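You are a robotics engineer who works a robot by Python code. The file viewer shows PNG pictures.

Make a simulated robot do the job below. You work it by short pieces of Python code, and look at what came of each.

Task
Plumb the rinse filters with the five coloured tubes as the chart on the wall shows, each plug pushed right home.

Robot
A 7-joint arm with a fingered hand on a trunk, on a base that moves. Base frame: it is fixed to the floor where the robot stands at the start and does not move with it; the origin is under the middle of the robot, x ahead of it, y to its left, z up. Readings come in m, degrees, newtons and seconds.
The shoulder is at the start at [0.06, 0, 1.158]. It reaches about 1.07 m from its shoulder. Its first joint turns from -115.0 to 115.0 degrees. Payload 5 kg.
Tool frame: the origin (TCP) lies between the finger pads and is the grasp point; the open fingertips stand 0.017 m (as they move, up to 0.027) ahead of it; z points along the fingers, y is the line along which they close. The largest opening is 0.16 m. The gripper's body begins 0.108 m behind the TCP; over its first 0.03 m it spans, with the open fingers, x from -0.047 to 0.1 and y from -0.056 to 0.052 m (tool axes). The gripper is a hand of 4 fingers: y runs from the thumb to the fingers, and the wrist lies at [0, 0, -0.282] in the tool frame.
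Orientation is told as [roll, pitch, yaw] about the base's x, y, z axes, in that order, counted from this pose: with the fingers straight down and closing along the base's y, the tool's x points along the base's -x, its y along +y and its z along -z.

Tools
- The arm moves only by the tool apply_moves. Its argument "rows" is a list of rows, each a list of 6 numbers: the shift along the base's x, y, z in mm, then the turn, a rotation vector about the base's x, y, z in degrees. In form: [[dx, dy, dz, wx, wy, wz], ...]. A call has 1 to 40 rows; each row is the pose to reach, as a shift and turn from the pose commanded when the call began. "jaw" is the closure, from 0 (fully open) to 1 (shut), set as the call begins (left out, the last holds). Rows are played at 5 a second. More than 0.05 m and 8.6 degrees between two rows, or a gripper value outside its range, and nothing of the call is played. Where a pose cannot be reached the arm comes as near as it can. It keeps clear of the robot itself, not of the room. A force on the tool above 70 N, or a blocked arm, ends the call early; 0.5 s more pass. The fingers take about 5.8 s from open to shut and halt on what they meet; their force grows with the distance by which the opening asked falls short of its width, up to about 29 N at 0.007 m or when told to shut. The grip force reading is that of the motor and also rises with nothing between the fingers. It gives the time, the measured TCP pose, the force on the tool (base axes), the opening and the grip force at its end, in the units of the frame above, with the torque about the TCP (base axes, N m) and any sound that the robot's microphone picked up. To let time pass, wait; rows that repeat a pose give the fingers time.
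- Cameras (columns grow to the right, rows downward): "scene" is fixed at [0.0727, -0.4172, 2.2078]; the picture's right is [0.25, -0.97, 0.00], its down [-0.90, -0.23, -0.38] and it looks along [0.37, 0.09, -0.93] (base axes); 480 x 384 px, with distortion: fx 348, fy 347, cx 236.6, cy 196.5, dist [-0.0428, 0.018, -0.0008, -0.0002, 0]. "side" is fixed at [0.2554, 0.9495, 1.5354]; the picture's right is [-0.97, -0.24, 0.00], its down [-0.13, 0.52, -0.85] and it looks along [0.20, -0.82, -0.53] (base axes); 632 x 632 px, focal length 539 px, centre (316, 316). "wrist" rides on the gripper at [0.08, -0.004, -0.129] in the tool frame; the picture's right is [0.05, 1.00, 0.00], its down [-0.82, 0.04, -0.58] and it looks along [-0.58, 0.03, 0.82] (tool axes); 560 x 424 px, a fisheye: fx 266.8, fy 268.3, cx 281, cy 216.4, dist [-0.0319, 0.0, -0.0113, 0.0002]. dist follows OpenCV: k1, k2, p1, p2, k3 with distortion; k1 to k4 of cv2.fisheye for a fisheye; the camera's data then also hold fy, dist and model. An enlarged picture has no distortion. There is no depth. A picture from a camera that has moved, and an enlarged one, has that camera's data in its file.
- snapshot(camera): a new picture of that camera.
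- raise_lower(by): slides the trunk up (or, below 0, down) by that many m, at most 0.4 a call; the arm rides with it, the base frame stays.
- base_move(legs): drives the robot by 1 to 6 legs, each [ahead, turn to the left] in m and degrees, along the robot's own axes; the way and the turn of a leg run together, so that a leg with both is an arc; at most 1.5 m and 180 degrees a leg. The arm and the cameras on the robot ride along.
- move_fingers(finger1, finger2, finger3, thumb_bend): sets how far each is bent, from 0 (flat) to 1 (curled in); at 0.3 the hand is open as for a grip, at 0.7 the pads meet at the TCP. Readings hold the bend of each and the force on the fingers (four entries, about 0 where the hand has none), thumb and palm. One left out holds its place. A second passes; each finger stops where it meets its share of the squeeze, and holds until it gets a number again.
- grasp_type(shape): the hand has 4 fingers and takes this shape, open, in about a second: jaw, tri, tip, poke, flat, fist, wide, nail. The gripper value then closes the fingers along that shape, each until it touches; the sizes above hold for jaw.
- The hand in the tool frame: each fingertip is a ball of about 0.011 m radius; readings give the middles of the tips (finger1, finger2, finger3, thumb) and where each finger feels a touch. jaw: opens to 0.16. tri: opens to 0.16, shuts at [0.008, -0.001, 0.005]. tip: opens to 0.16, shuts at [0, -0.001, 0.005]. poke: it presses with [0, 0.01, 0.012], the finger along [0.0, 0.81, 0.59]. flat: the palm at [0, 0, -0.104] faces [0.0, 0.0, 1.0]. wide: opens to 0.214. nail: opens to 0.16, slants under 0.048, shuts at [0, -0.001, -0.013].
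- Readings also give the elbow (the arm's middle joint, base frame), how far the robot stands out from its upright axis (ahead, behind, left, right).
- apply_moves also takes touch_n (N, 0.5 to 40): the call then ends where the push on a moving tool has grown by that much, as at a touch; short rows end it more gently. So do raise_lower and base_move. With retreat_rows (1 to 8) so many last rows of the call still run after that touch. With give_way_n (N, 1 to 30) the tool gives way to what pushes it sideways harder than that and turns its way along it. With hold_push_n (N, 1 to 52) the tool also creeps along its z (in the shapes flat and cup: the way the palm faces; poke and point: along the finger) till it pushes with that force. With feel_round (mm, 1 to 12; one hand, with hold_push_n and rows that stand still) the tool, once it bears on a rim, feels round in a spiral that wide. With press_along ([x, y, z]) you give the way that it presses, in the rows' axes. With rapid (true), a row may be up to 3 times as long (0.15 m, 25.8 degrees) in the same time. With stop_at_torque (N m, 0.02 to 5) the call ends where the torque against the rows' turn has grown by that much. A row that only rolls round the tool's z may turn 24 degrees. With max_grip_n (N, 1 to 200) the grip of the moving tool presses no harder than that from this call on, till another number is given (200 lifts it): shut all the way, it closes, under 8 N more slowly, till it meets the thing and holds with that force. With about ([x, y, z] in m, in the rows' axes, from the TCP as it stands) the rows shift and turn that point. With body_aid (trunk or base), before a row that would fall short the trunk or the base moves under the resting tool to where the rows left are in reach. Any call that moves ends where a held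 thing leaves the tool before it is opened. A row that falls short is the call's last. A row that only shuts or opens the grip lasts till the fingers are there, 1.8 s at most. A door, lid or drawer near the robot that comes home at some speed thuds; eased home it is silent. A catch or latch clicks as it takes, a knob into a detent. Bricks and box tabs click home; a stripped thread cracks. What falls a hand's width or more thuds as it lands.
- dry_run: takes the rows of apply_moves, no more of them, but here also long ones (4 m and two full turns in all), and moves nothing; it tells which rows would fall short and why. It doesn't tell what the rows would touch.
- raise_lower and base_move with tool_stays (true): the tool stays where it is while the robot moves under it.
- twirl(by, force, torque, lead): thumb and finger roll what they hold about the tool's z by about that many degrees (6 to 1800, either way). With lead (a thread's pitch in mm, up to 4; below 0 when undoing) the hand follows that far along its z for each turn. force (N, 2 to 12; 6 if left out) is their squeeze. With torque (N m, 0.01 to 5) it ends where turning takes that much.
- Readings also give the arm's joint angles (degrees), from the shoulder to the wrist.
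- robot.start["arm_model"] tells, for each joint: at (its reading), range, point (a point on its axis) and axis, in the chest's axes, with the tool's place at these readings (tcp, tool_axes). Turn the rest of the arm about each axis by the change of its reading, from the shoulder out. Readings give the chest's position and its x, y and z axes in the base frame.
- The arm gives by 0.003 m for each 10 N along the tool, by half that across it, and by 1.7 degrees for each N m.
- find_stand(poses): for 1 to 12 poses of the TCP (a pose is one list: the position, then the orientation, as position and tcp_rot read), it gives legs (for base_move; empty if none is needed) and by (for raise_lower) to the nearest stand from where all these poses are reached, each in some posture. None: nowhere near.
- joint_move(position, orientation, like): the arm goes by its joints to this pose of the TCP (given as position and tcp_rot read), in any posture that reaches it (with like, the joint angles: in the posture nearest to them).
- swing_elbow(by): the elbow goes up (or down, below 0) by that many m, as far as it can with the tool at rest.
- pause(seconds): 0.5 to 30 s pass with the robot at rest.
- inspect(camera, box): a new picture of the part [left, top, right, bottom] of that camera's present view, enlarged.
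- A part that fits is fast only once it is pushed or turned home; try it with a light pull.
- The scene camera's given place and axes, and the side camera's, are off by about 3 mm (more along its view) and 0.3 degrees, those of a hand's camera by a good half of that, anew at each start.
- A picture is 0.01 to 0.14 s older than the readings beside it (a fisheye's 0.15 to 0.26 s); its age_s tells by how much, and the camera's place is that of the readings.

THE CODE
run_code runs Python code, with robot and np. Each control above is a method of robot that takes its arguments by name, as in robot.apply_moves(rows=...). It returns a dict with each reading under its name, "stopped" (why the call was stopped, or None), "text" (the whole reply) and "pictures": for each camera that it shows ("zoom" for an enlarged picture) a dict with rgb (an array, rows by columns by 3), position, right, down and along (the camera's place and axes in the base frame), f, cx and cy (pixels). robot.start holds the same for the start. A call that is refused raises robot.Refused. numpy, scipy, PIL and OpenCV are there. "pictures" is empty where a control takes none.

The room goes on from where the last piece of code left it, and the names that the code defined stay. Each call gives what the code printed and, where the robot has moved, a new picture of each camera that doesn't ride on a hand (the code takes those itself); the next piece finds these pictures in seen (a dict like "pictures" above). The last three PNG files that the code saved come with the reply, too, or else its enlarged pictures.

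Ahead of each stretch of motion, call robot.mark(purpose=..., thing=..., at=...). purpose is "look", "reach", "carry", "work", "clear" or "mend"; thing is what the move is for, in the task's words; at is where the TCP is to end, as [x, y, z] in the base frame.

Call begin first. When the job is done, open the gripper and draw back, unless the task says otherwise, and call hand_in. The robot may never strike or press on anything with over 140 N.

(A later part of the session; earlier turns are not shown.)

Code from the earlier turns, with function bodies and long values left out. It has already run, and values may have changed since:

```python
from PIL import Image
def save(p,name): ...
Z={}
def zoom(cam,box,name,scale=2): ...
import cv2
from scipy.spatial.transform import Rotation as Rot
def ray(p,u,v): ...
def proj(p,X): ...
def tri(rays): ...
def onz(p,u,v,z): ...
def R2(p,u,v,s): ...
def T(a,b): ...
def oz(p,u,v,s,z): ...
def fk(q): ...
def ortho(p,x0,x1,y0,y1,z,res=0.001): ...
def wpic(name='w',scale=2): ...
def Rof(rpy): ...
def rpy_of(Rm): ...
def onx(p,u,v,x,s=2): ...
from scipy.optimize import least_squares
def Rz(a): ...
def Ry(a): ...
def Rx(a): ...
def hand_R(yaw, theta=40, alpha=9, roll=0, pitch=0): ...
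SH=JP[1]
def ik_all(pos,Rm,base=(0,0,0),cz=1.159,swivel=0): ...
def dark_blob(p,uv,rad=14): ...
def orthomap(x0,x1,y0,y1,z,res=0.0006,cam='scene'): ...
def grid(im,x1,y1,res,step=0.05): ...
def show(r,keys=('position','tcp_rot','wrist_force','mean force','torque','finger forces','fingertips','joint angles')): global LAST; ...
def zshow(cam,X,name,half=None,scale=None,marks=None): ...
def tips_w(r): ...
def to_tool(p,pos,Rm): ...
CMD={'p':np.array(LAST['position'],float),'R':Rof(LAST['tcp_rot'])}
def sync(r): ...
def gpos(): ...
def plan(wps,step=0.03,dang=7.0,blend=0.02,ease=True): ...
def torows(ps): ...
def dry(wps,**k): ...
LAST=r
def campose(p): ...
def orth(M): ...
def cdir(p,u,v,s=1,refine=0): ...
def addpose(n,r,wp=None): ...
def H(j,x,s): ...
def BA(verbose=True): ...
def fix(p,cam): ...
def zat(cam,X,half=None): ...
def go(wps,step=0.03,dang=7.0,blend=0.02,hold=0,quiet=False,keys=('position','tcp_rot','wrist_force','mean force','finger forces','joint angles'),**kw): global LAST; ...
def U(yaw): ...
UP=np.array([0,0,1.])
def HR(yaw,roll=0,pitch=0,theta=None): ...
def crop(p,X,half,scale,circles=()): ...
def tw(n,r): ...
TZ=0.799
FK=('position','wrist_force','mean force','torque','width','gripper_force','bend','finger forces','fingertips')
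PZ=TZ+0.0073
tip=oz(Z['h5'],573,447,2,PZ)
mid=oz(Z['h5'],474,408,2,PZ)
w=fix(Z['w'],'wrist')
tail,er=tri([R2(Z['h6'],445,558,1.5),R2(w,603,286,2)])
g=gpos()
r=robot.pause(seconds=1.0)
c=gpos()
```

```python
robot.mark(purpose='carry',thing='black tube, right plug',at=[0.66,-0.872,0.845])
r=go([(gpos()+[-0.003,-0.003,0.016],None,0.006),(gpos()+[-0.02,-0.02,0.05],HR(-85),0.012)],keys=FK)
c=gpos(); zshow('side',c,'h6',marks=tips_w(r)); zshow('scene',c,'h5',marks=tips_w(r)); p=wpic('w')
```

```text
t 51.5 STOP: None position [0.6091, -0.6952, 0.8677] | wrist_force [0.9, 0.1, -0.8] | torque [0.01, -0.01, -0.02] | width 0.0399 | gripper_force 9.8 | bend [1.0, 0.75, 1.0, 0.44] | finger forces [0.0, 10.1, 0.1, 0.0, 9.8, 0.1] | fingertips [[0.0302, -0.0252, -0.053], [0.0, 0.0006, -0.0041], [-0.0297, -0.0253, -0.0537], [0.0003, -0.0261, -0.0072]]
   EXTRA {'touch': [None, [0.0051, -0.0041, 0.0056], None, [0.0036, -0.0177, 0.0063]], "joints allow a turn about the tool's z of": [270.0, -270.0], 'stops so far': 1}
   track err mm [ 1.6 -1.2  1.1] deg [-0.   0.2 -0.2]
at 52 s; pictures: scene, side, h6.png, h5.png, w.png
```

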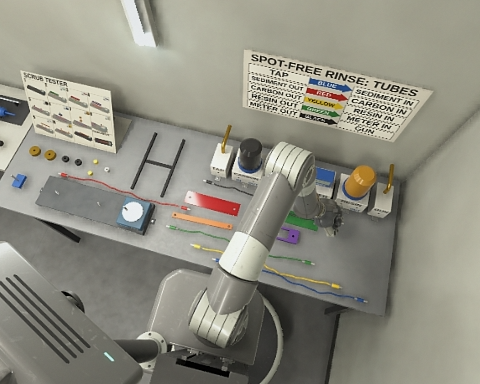

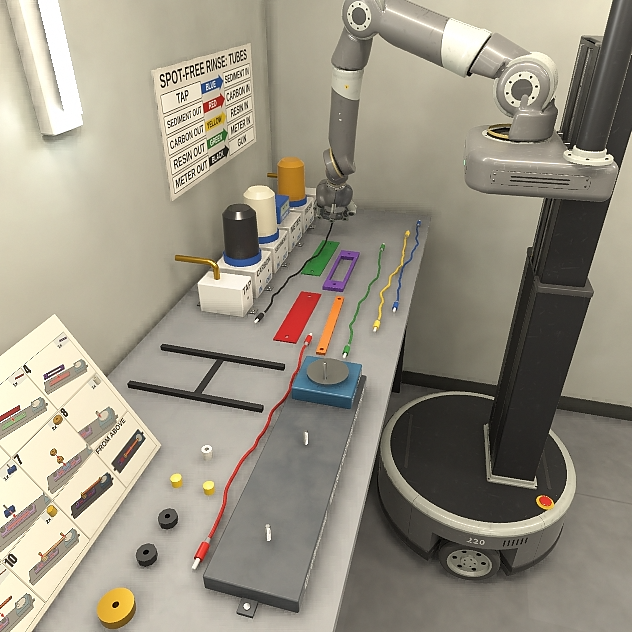

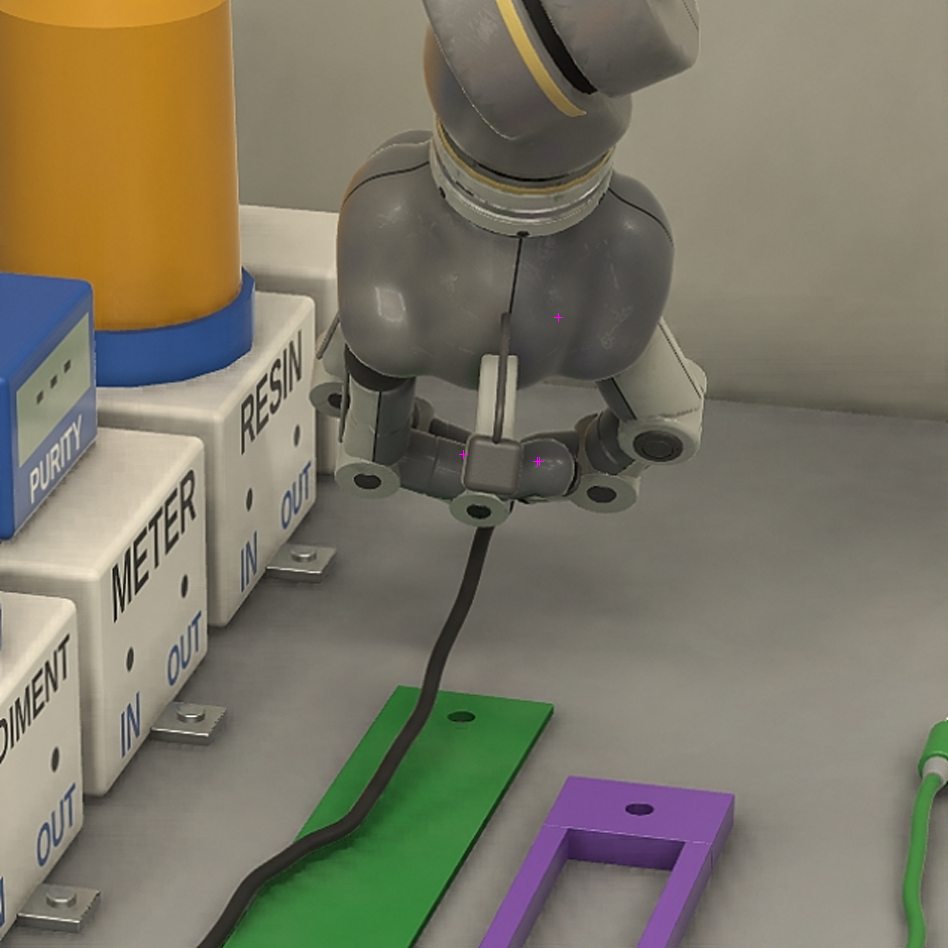

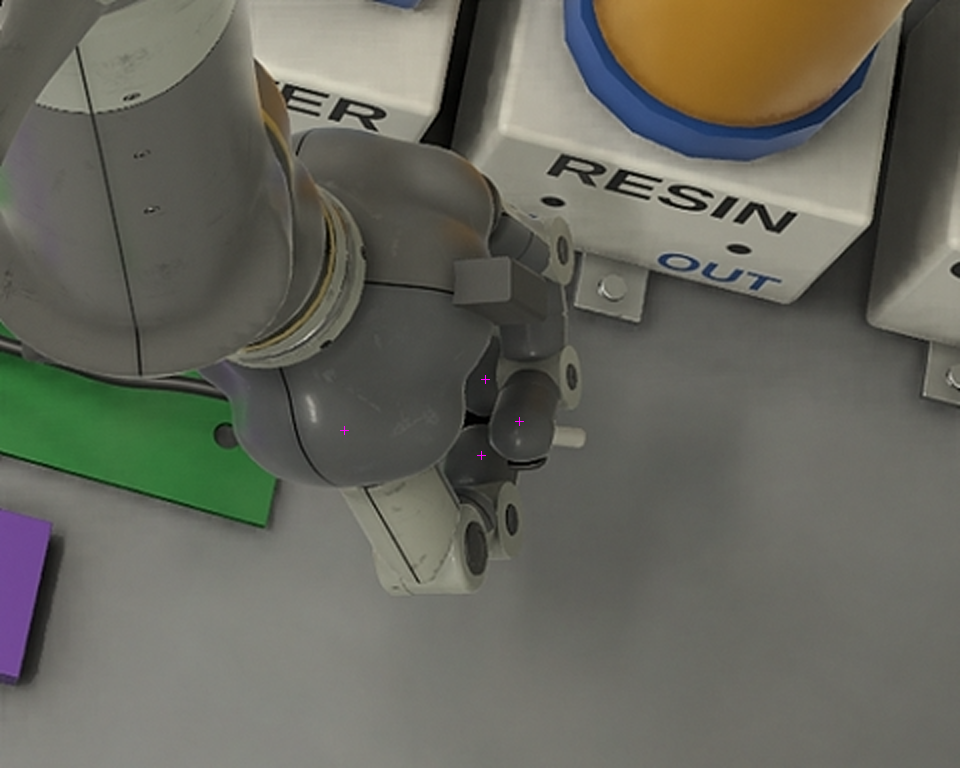

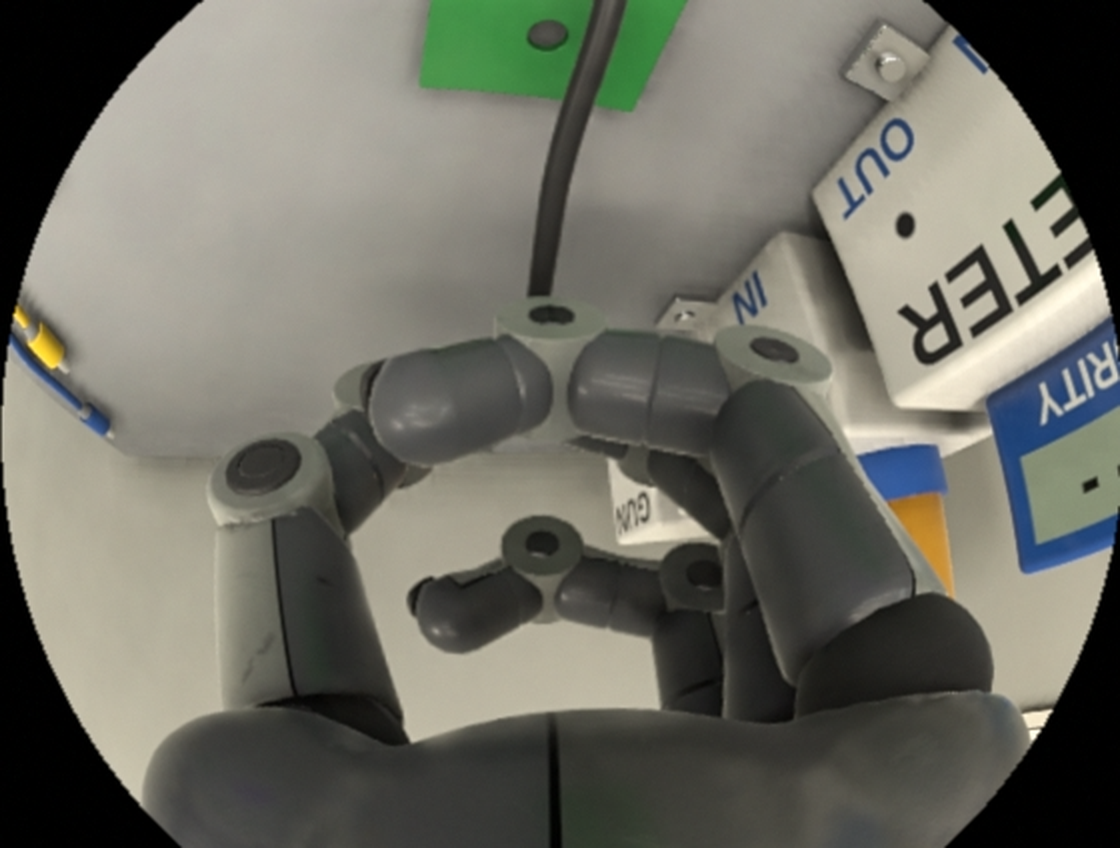

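```python
def curpose(r=None,w=0.4):
    r=r or LAST
    CMD['p']=CMD['p']+w*(np.array(r['position'])-CMD['p']); return CMD['p'].copy(),CMD['R'].copy()
pp,RR=curpose()
ht=to_tool(Z['h5'],pp,RR); ray_tip=R2(ht,585,438,2); ray_pin=R2(ht,555,436,2)
GO=np.array([0.004,-0.011,0.007])
wps=[([0.55,-0.76,0.96],HR(-65)),([0.47,-0.84,1.0],HR(-40,-4)),([0.55,-0.862,0.90],HR(-10,-9)),([0.62,-0.868,0.845],HR(-1.5,-9),0.02)]
dry(wps)
r=go(wps,step=0.025,keys=FK)
c=gpos(); zshow('side',c,'h6',marks=tips_w(r)); zshow('scene',c,'h5',marks=tips_w(r)); p=wpic('w')
```

```text
every row is in reach
fingertips at the last pose, as now bent (base frame): [[0.566, -0.885, 0.88], [0.617, -0.856, 0.855], [0.615, -0.881, 0.914], [0.617, -0.882, 0.858]]
t 55.7 STOP: stopped in row 17: the held thing left the tool; the commanded pose is now the measured one position [0.5601, -0.8508, 0.9024] | wrist_force [-0.1, 0.0, -0.2] | torque [-0.01, 0.0, 0.03] | width 0.0393 | gripper_force 0.0 | bend [1.0, 0.78, 1.0, 0.61] | finger forces [0.0, 0.0, 0.0, 0.0, 0.1, 0.0] | fingertips [[0.0302, -0.0252, -0.053], [-0.0001, -0.0036, -0.0066], [-0.0297, -0.0253, -0.0537], [0.0003, -0.022, -0.008]]
   EXTRA {"joints allow a turn about the tool's z of": [360.0, -60.0], 'heard': 'thud', 'stops so far': 1, 'stopped in row 17': 'the held thing left the tool; the commanded pose is now the measured one'}
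   track err mm [0. 0. 0.] deg [0. 0. 0.]
at 56 s; pictures: scene, side, h6.png, h5.png, w.png
```

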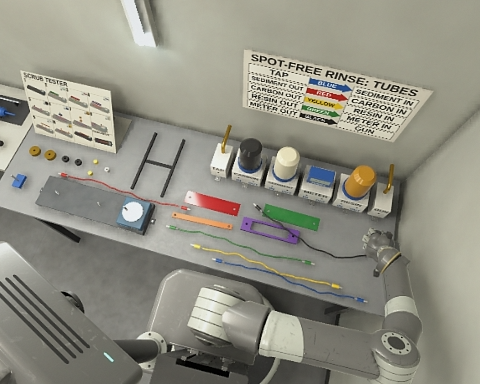

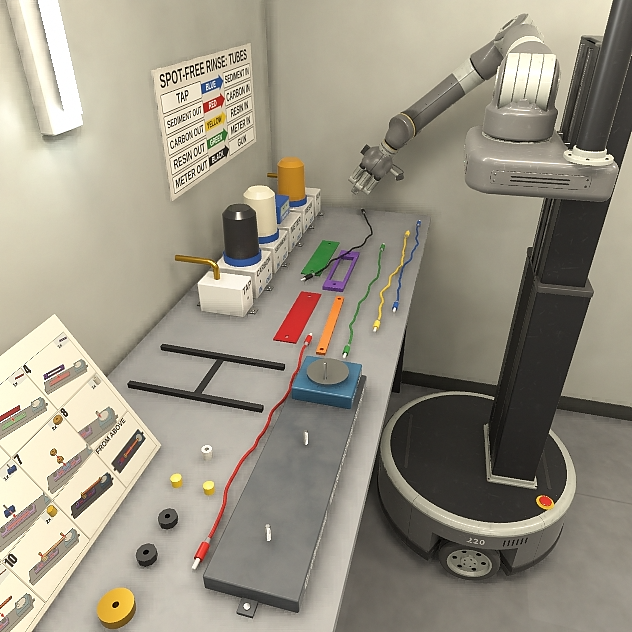

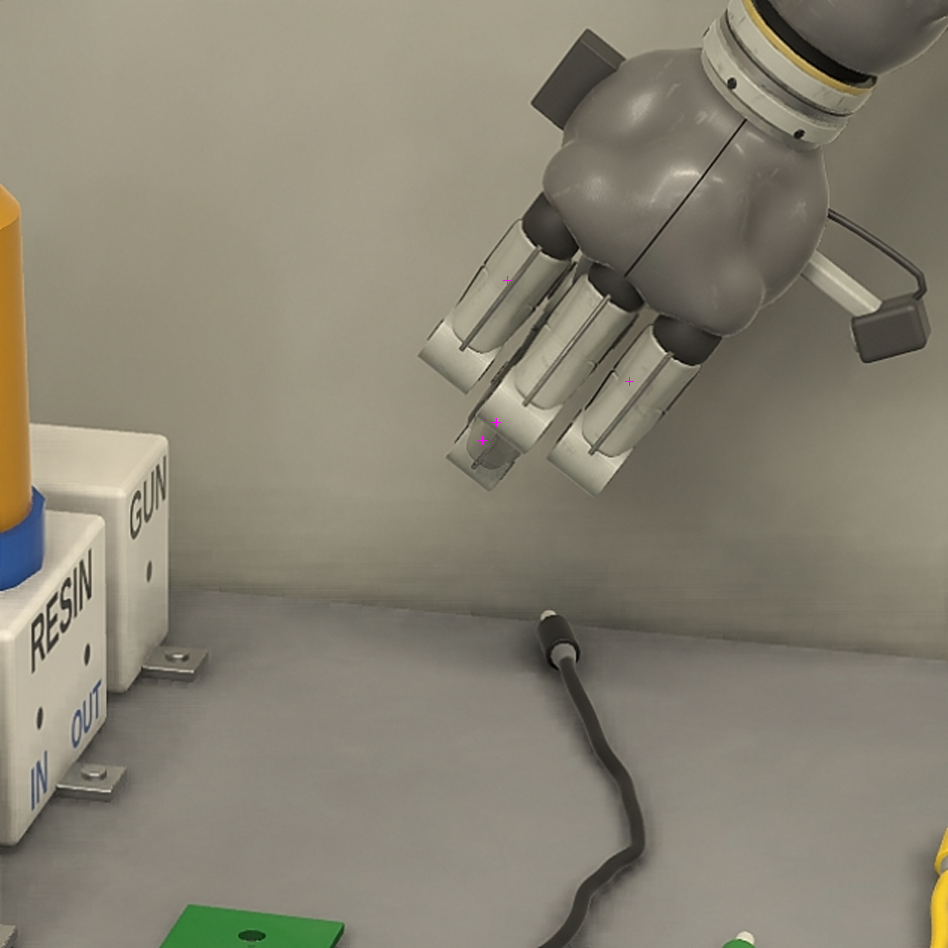

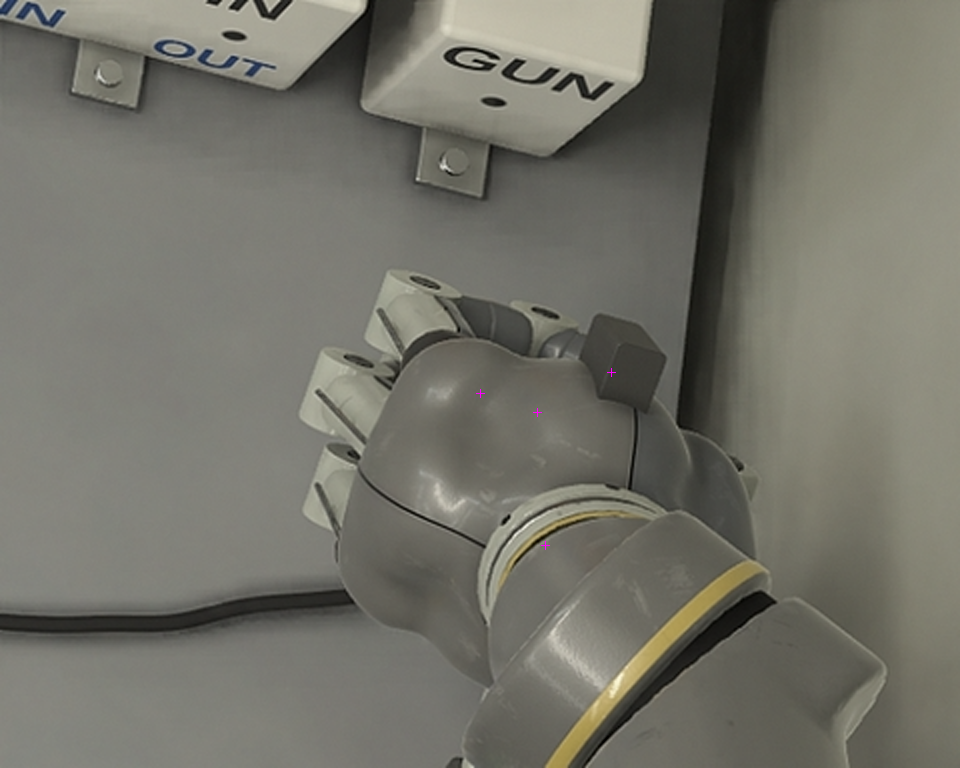

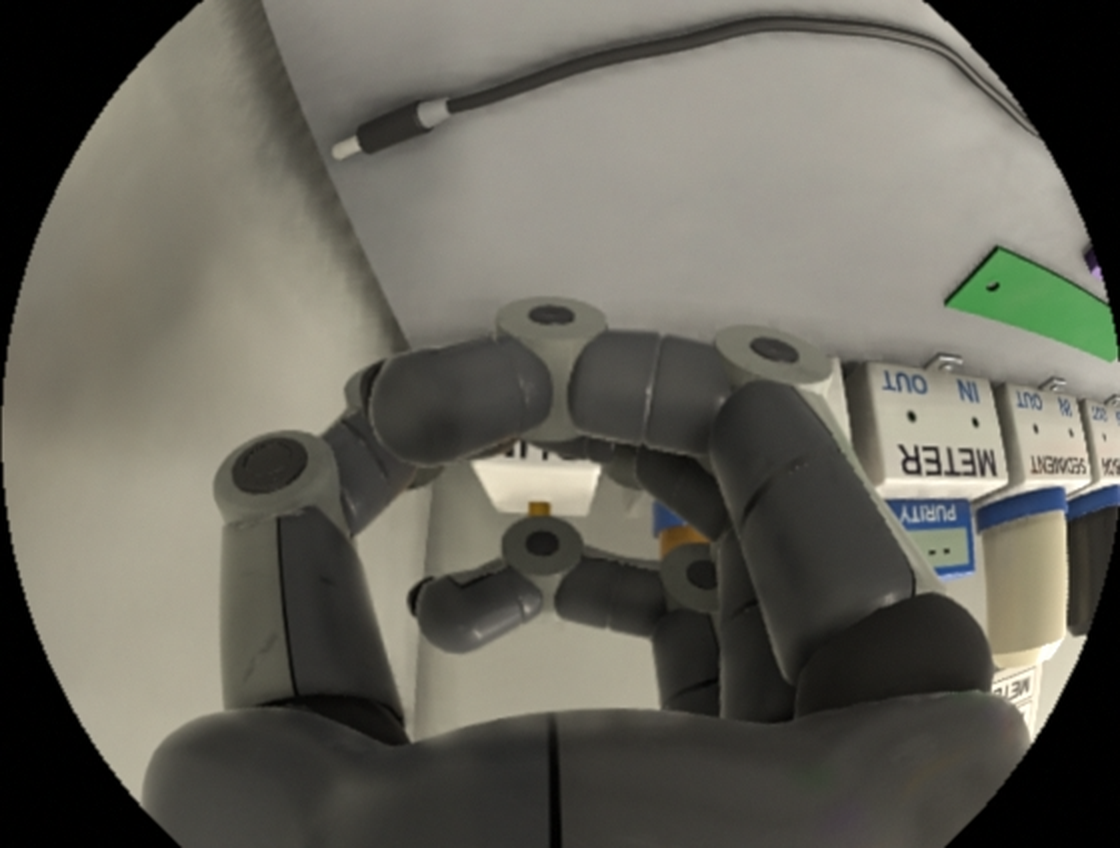

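```python
print(LAST['text'])
w=fix(Z['w'],'wrist')
tip,e1=tri([R2(w,335,153,2),R2(Z['h6'],547,615,1.5)]); tail,e2=tri([R2(w,447,108,2),R2(Z['h6'],567,662,1.5)])
print(tip,e1,tail,e2,np.degrees(np.arctan2(*(tip-tail)[[1,0]])),np.linalg.norm(tip-tail))
print('edge',oz(w,265,10,2,TZ),oz(w,408,340,2,TZ))
sc=fix(seen['scene'],'scene'); sd=fix(seen['side'],'side')
print('wall foot',onz(sd,450,393,0), onz(sc,317,378,0))
M1=orthomap(0.28,0.74,-1.0,-0.2,0.805)
Image.fromarray(grid(M1,0.74,-0.2,0.0006)).save('o.png')
```

```text
clock: 55.7
position: [0.5601, -0.8508, 0.9024]
tcp_rot: [-1.7, -34.6, -2.8]
wrist_force: [-0.1, 0.0, -0.2]
torque: [-0.01, 0.0, 0.03]
width: 0.0393
gripper_force: 0.0
shape: fingers
bend: [1.0, 0.78, 1.0, 0.61]
finger forces: [0.0, 0.0, 0.0, 0.0, 0.1, 0.0]
fingertips: [[0.0302, -0.0252, -0.053], [-0.0001, -0.0036, -0.0066], [-0.0297, -0.0253, -0.0537], [0.0003, -0.022, -0.008]]
joint angles: [95.8, 78.3, 47.9, 94.2, -72.8, 15.8, -108.5]
elbow: [0.1134, -0.7482, 1.3916]
joints allow a turn about the tool's z of: [360.0, -60.0]
trunk travel left (down, up): [-0.947, 0.043]
robot x, y, heading: [0.0552, -0.363, 0.8]
stands out: [0.515, 0.302, 0.345, 0.579]
chest position: [0.0552, -0.3623, 1.3391]
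chest axes: [[0.9998, 0.0203, 0.0], [-0.0203, 0.9998, 0.0002], [0.0, -0.0002, 1.0]]
heard: thud
stops so far: 1
stopped in row 17: the held thing left the tool; the commanded pose is now the measured one
[ 0.5415 -0.9437  0.8062] [0.00018188713210385, 0.00018188713210412442] [ 0.5256 -0.8949  0.8065] [0.0007029579028396498, 0.0007029579028395198] -71.96179047776833 0.05134809688038913
edge [ 0.4713 -0.953   0.799 ] [ 0.7039 -0.9584  0.799 ]
wall foot [ 0.116  -0.9487  0.    ] [-0.0253 -0.9158  0.    ]
at 56 s; pictures: o.png
```

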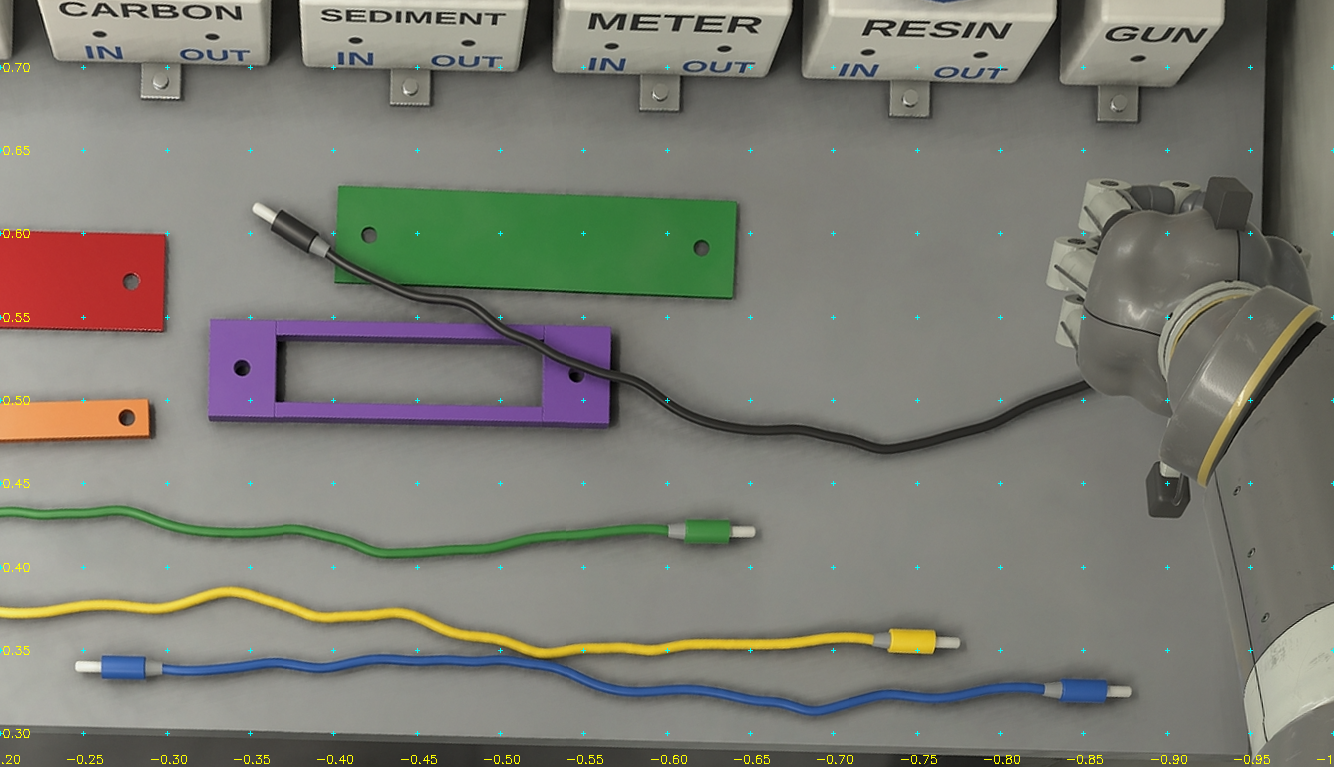

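```python
BASE=(0.0552,-0.3623,1.17); CZ=1.339
def fkw(q,cz=None):
    p,Rm,pts,ax=fk(np.array(q,float)); B=Rz(BASE[2]); o=np.array([BASE[0],BASE[1],cz or CZ])
    return B@p+o,B@Rm,pts@B.T+o
print(fkw(LAST['joint angles'])[0],LAST['position'])
def ik_near(pos,Rm,qs,swivel=0,cz=None):
    B=Rz(BASE[2]); pc_=B.T@(np.array(pos)-np.array([BASE[0],BASE[1],cz or CZ])); Rc=B.T@Rm
    w=pc_-Rc[:,2]*0.2817; u=(w-SH); u/=np.linalg.norm(u)
    up=UP-u*u[2]; up/=np.linalg.norm(up); left=np.cross(up,u)
    nrm=left*np.cos(np.radians(swivel))-up*np.sin(np.radians(swivel))
    def res(q):
        pp,RR,pts,ax=fk(q); return np.r_[pp-pc_,0.3*Rot.from_matrix(RR@Rc.T).as_rotvec(),(pts[3]-SH)@nrm]
    o=least_squares(res,np.array(qs,float),max_nfev=80); return o.x,o.cost
hp=np.array([0.515,-0.865,0.89]); Rh=hand_R(-72,45,3)
for sw in (0,15,30):
    q,c_=ik_near(hp,Rh,[40,70,0,100,40,-35,-70],sw); print(sw,np.round(q),c_)
    for t in np.linspace(0,1,7):
        p_,R_,pts=fkw((1-t)*np.array(LAST['joint angles'])+t*q); print('   ',p_,(p_+R_@[0,-0.067,-0.05])[1].round(3),pts[5])
for nm,pos,Rm in [('pick',[0.53,-0.91,0.81],hand_R(-72,30,3)),('gun',[0.67,-0.872,0.84],hand_R(-1.5,30,0))]:
  for sw in (-20,0,20,40): print(nm,sw,np.round(ik_near(pos,Rm,[40,70,0,100,40 if nm=='pick' else -90,-35,-70],sw)[0]))
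```

```text
[ 0.5593 -0.85    0.9025] [0.5601, -0.8508, 0.9024]
0 [ 46.  64.   0. 109.  38. -45. -80.] 2.4601790916865167e-16
    [ 0.5593 -0.85    0.9025] -0.914 [ 0.4004 -0.8339  1.1346]
    [ 0.5859 -0.7915  0.8791] -0.857 [ 0.4227 -0.7926  1.1087]
    [ 0.5964 -0.7609  0.8589] -0.821 [ 0.4346 -0.757   1.0894]
    [ 0.593  -0.758   0.8434] -0.807 [ 0.4393 -0.7282  1.0776]
    [ 0.577  -0.7793  0.8384] -0.813 [ 0.44   -0.7065  1.0735]
    [ 0.5501 -0.8184  0.8518] -0.831 [ 0.4394 -0.6911  1.0774]
    [ 0.515 -0.865  0.89 ] -0.855 [ 0.4396 -0.6803  1.0889]
15 [ 32.  65. -14. 109.  30. -39. -63.] 2.5800867169999452e-14
    [ 0.5593 -0.85    0.9025] -0.914 [ 0.4004 -0.8339  1.1346]
    [ 0.5756 -0.7763  0.8574] -0.843 [ 0.4254 -0.7834  1.0956]
    [ 0.5719 -0.7361  0.822 ] -0.798 [ 0.4349 -0.7424  1.0681]
    [ 0.557  -0.7309  0.7998] -0.782 [ 0.4357 -0.7131  1.0534]
    [ 0.5388 -0.7575  0.7983] -0.792 [ 0.4338 -0.6951  1.0522]
    [ 0.5235 -0.807   0.8263] -0.82 [ 0.4342 -0.6855  1.0643]
    [ 0.515 -0.865  0.89 ] -0.855 [ 0.4396 -0.6803  1.0889]
30 [ 20.  70. -28. 109.  19. -35. -42.] 4.184358117507813e-17
    [ 0.5593 -0.85    0.9025] -0.914 [ 0.4004 -0.8339  1.1346]
    [ 0.5648 -0.7599  0.8348] -0.827 [ 0.4268 -0.773   1.08  ]
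    [ 0.5438 -0.7103  0.7847] -0.773 [ 0.4316 -0.7259  1.0426]
    [ 0.5138 -0.7053  0.757 ] -0.757 [ 0.4262 -0.6967  1.0246]
    [ 0.4915 -0.7402  0.7599] -0.774 [ 0.4212 -0.6838  1.0268]
    [ 0.4901 -0.8008  0.8022] -0.812 [ 0.4246 -0.6812  1.0487]
    [ 0.515 -0.865  0.89 ] -0.855 [ 0.4396 -0.6803  1.0889]
pick -20 [  65.   76.   18.   87.   62.  -27. -134.]
pick 0 [  51.   74.    0.   87.   45.  -14. -107.]
pick 20 [ 37.  76. -18.  87. -17. -11. -32.]
pick 40 [ 24.  82. -35.  87. -47. -21.  19.]
gun -20 [  63.   81.   19.   64. -154.  -24.   19.]
gun 0 [  52.   79.    0.   64. -116.  -32.    0.]
gun 20 [ 41.  81. -19.  64. -90. -43.  -4.]
gun 40 [ 32.  86. -37.  64. -69. -55.  -1.]
at 56 s; pictures: none, as the robot has not moved
```

```python
hp=np.array([0.515,-0.865,0.90]); q,_=ik_near(hp,Rh,[40,70,0,100,40,-35,-70],-3)
robot.mark(purpose='mend',thing='black tube, fallen plug',at=[0.53,-0.91,0.81])
r=robot.joint_move(position=hp.tolist(),orientation=rpy_of(Rh).tolist(),like=q.tolist()); show(r)
CMD['p']=hp.copy(); CMD['R']=Rh.copy()
r=robot.grasp_type(shape='nail'); show(r,FK)
GO=np.zeros(3)
r=go([([0.527,-0.897,0.85],hand_R(-72,35,3))],step=0.004,hold=6,jaw=0.80,keys=FK+('joint angles',))
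r=robot.pause(seconds=1); show(r,FK)
def wz(box,name,scale=2,gamma=0.75):
    p=robot.inspect(camera='wrist',box=box)['pictures']['zoom']; p=fix(p,'wrist'); Z[name]=p
    im=cv2.resize(np.asarray(p['rgb']).astype(np.uint8),None,fx=scale,fy=scale,interpolation=cv2.INTER_CUBIC)
    Image.fromarray((255*(im/255.)**gamma).astype(np.uint8)).save(name+'.png'); return p
c=gpos(); zshow('side',c,'h6',marks=tips_w(r)); p=wpic('w'); wz([190,140,370,276],'z')
```

```text
t 59.8 STOP: None position [0.5148, -0.8654, 0.9011] | tcp_rot [3.5, -44.8, -72.2] | wrist_force [-1.1, -0.7, 1.3] | torque [-0.02, 0.04, -0.02] | finger forces [0.0, 0.0, 0.0, 0.0, 0.0, 0.0] | fingertips [[0.0302, -0.0252, -0.053], [-0.0001, -0.0036, -0.0066], [-0.0297, -0.0253, -0.0537], [0.0003, -0.022, -0.008]] | joint angles [45.3, 62.3, -0.6, 109.6, 37.6, -43.4, -79.7]
   EXTRA {'stops so far': 1}
t 60.7 STOP: None position [0.5148, -0.8651, 0.9008] | wrist_force [0.0, -0.4, 0.2] | torque [0.03, 0.0, 0.01] | width 0.1602 | gripper_force 0.0 | bend [0.11, 0.31, 0.1, 0.31] | finger forces [0.0, 0.0, 0.1, 0.0, 0.0, 0.1] | fingertips [[0.0294, 0.1148, -0.0074], [0.0003, 0.0881, 0.0074], [-0.0303, 0.1154, -0.0069], [-0.0005, -0.0889, 0.0067]]
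   EXTRA {'stops so far': 1}
t 65.5 STOP: None position [0.5268, -0.8969, 0.8502] | wrist_force [0.6, -0.2, 0.4] | mean force [-0.01, 0.06, -0.1] | torque [0.01, 0.01, 0.01] | width 0.0327 | gripper_force 0.1 | bend [0.01, 0.67, 0.02, 0.52] | finger forces [0.1, 0.0, 0.0, 0.0, 0.0, 0.1] | fingertips [[0.0301, 0.1249, -0.0153], [-0.0004, 0.0255, -0.0116], [-0.0301, 0.1239, -0.0147], [0.0001, -0.0301, -0.0137]] | joint angles [47.0, 68.0, -2.7, 96.1, 34.0, -22.9, -88.7]
   EXTRA {"joints allow a turn about the tool's z of": [300.0, -240.0], 'stops so far': 1}
   track err mm [-0.2  0.1  0.2] deg [-0.2 -0.3 -0.1]
t 66.5 STOP: None position [0.5267, -0.8969, 0.8502] | wrist_force [0.3, -0.3, 0.0] | mean force [0.04, 0.24, -0.19] | torque [0.03, -0.03, -0.02] | width 0.0327 | gripper_force 0.0 | bend [0.01, 0.67, 0.02, 0.52] | finger forces [0.0, 0.0, 0.1, 0.0, 0.1, 0.0] | fingertips [[0.0301, 0.1249, -0.0153], [-0.0004, 0.0255, -0.0116], [-0.0301, 0.1239, -0.0147], [0.0001, -0.0301, -0.0137]]
   EXTRA {'stops so far': 1}
at 67 s; pictures: scene, side, h6.png, w.png, z.png
```

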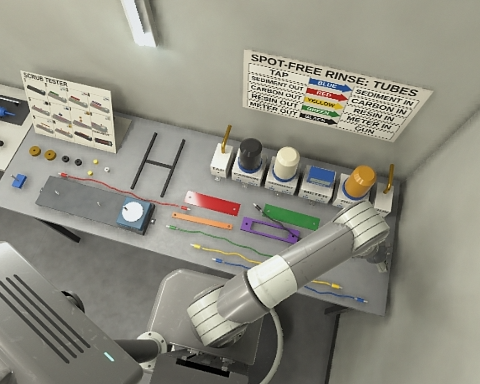

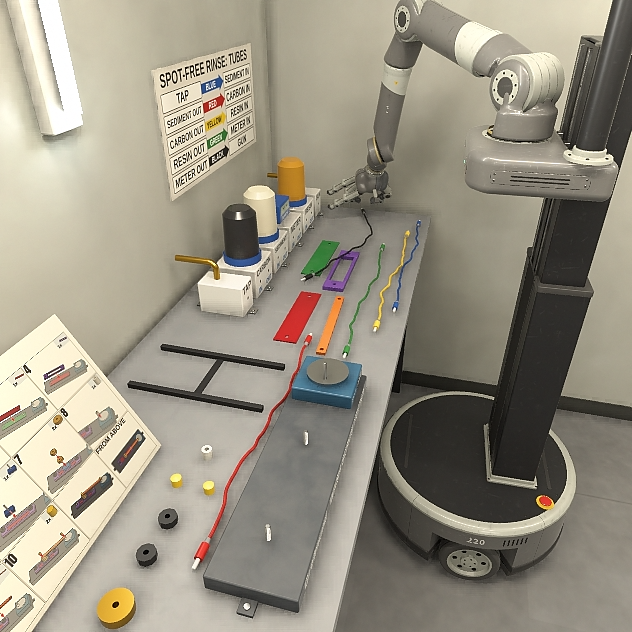

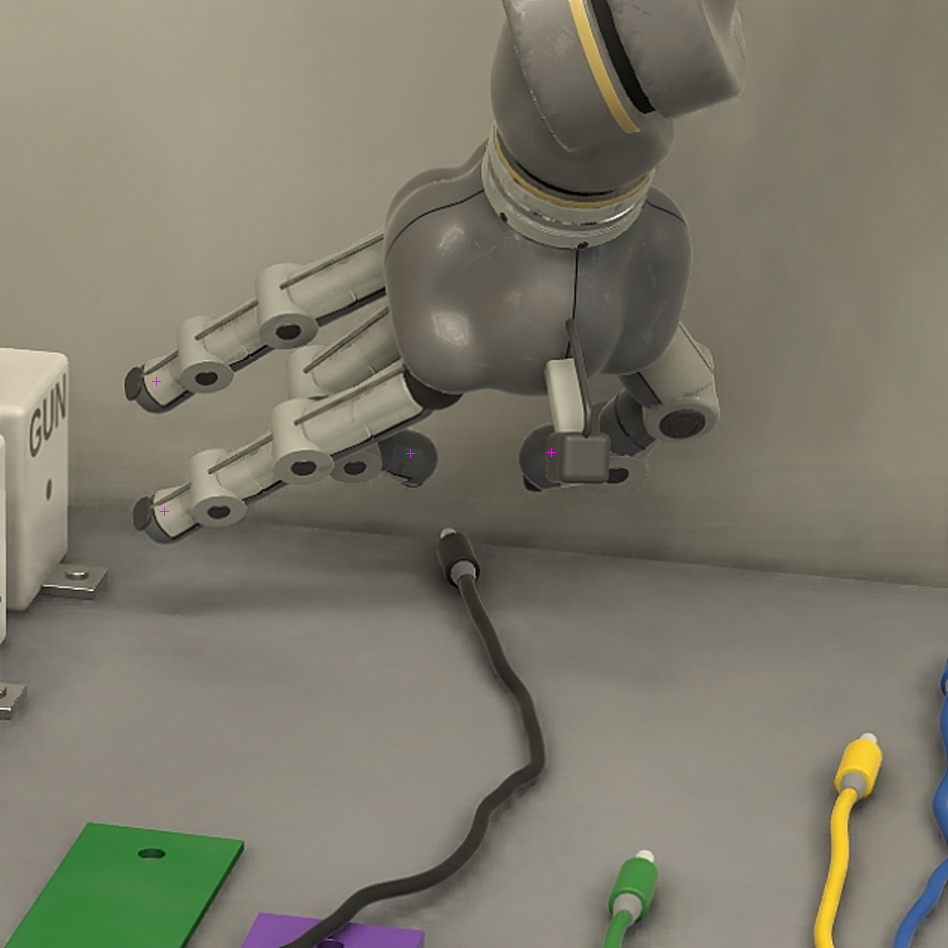

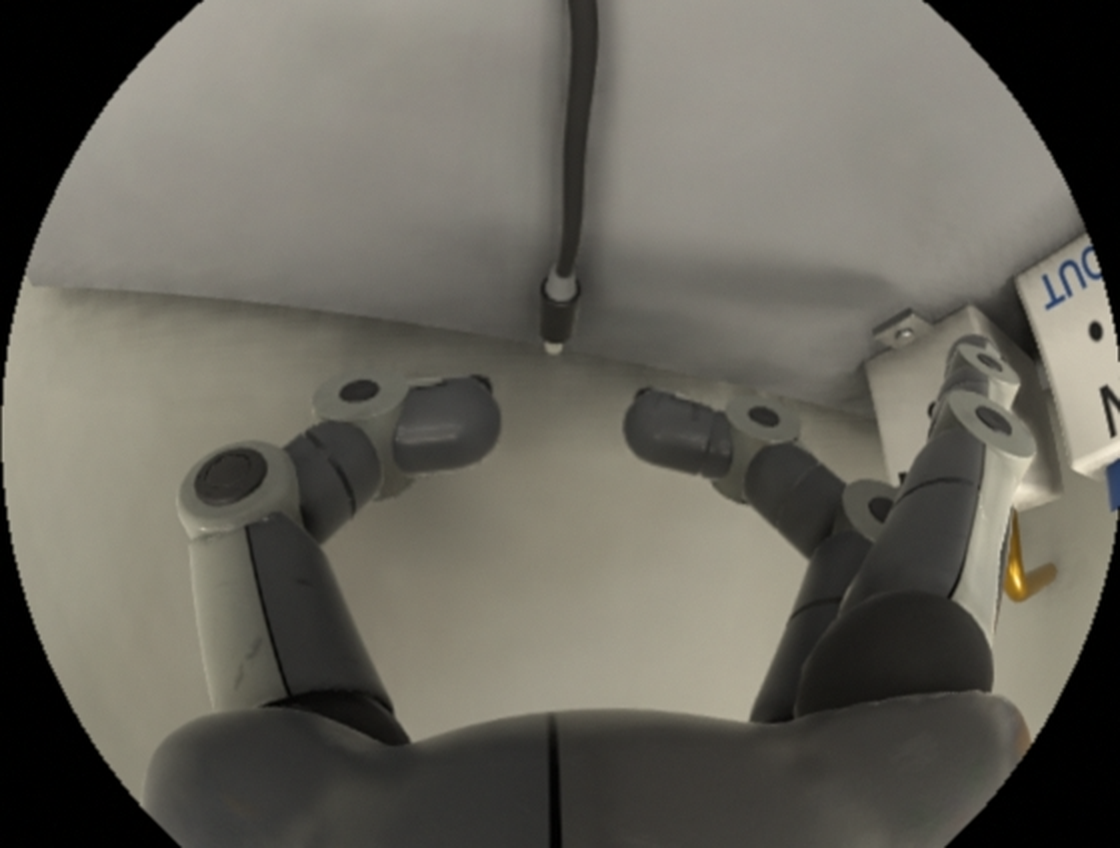

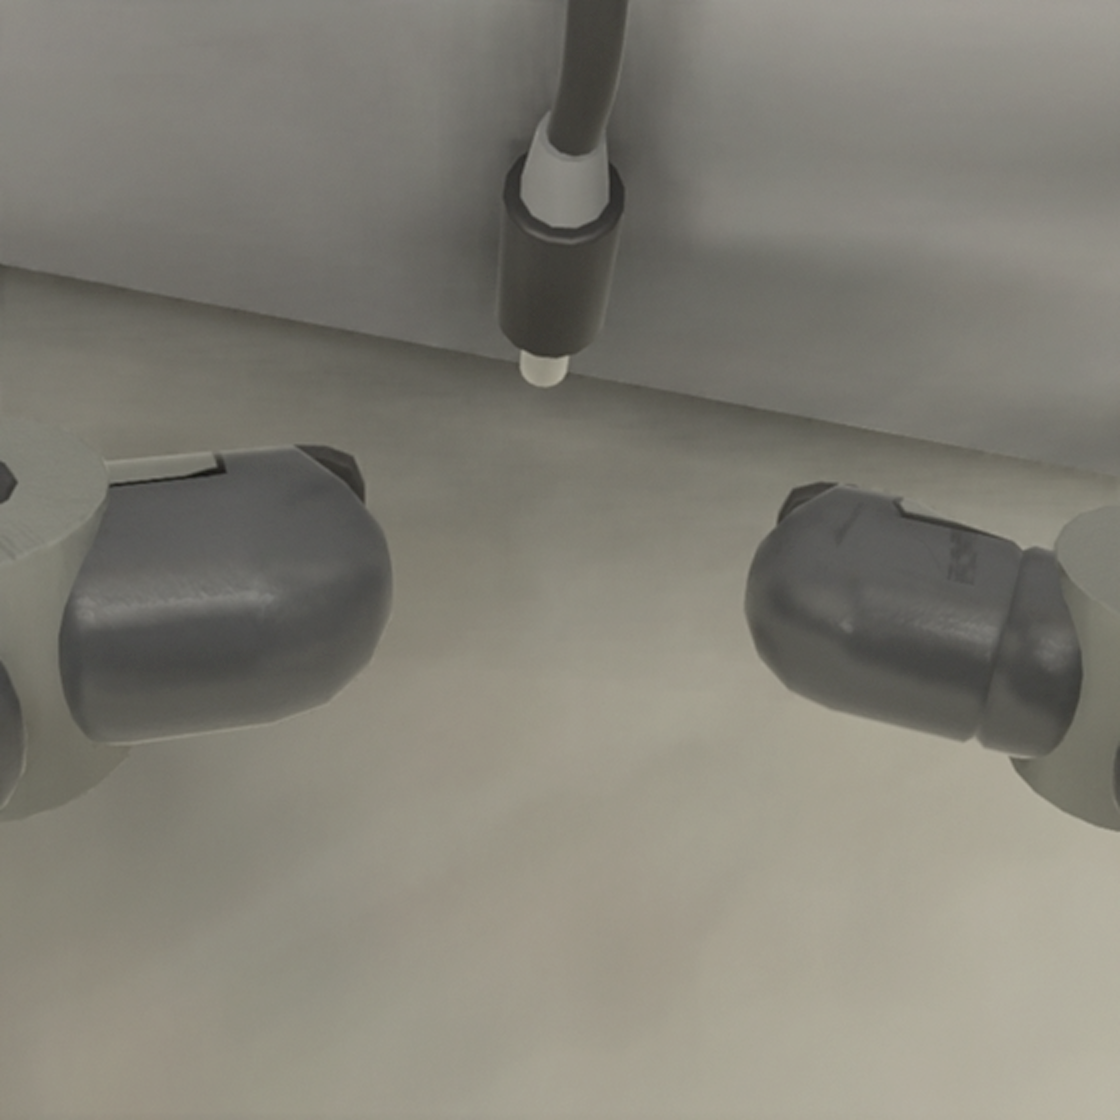

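```python
z=Z['z']; print(Z['w']['along'],z['along'],z['f'],z['cx'],z['cy'])
print(oz(z,543,368,2,PZ),oz(z,564,193,2,PZ),oz(z,574,132,2,PZ),np.linalg.norm(oz(z,503,192,2,PZ)-oz(z,625,196,2,PZ)))
TH,ALP=35,0
r=robot.grasp_type(shape='tip')
GO=np.array([0,-0.001,0.006])
g=tip-0.0355*U(-72); g[2]=0.8145; print(g)
robot.mark(purpose='reach',thing='black tube, right plug',at=g.tolist())
r=go([(g+0.022*UP,HR(-68))],step=0.002,jaw=0.82,keys=FK+('joint angles',),hold=3)
c=gpos(); zshow('side',c,'h6',marks=tips_w(r)); p=wpic('w'); wz([190,140,370,276],'z')
```

```text
[ 0.3599 -0.8724 -0.3304] [ 0.3621 -0.8731 -0.3265] 770.1 283.2 306.9
[ 0.5411 -0.9451  0.8063] [ 0.5284 -0.906   0.8063] [ 0.5253 -0.8955  0.8063] 0.013762390610348237
[ 0.5305 -0.91    0.8145]
t 70.1 STOP: None position [0.5314, -0.9062, 0.8405] | wrist_force [-0.2, 0.0, -0.7] | mean force [0.1, -0.17, 0.18] | torque [-0.01, 0.0, -0.02] | width 0.0292 | gripper_force 0.0 | bend [0.03, 0.65, 0.02, 0.62] | finger forces [0.1, 0.1, 0.0, 0.1, 0.1, 0.1] | fingertips [[0.0306, 0.1228, -0.0142], [0.0006, 0.0214, 0.0049], [-0.0301, 0.1238, -0.0135], [-0.0001, -0.0283, 0.0043]] | joint angles [44.6, 70.0, -5.7, 92.9, 33.9, -19.7, -91.2]
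   EXTRA {"joints allow a turn about the tool's z of": [310.0, -230.0], 'stops so far': 1}
   track err mm [ 1.3  0.2 -0.9] deg [-0.   0.   0.1]
at 70 s; pictures: scene, side, h6.png, w.png, z.png
```

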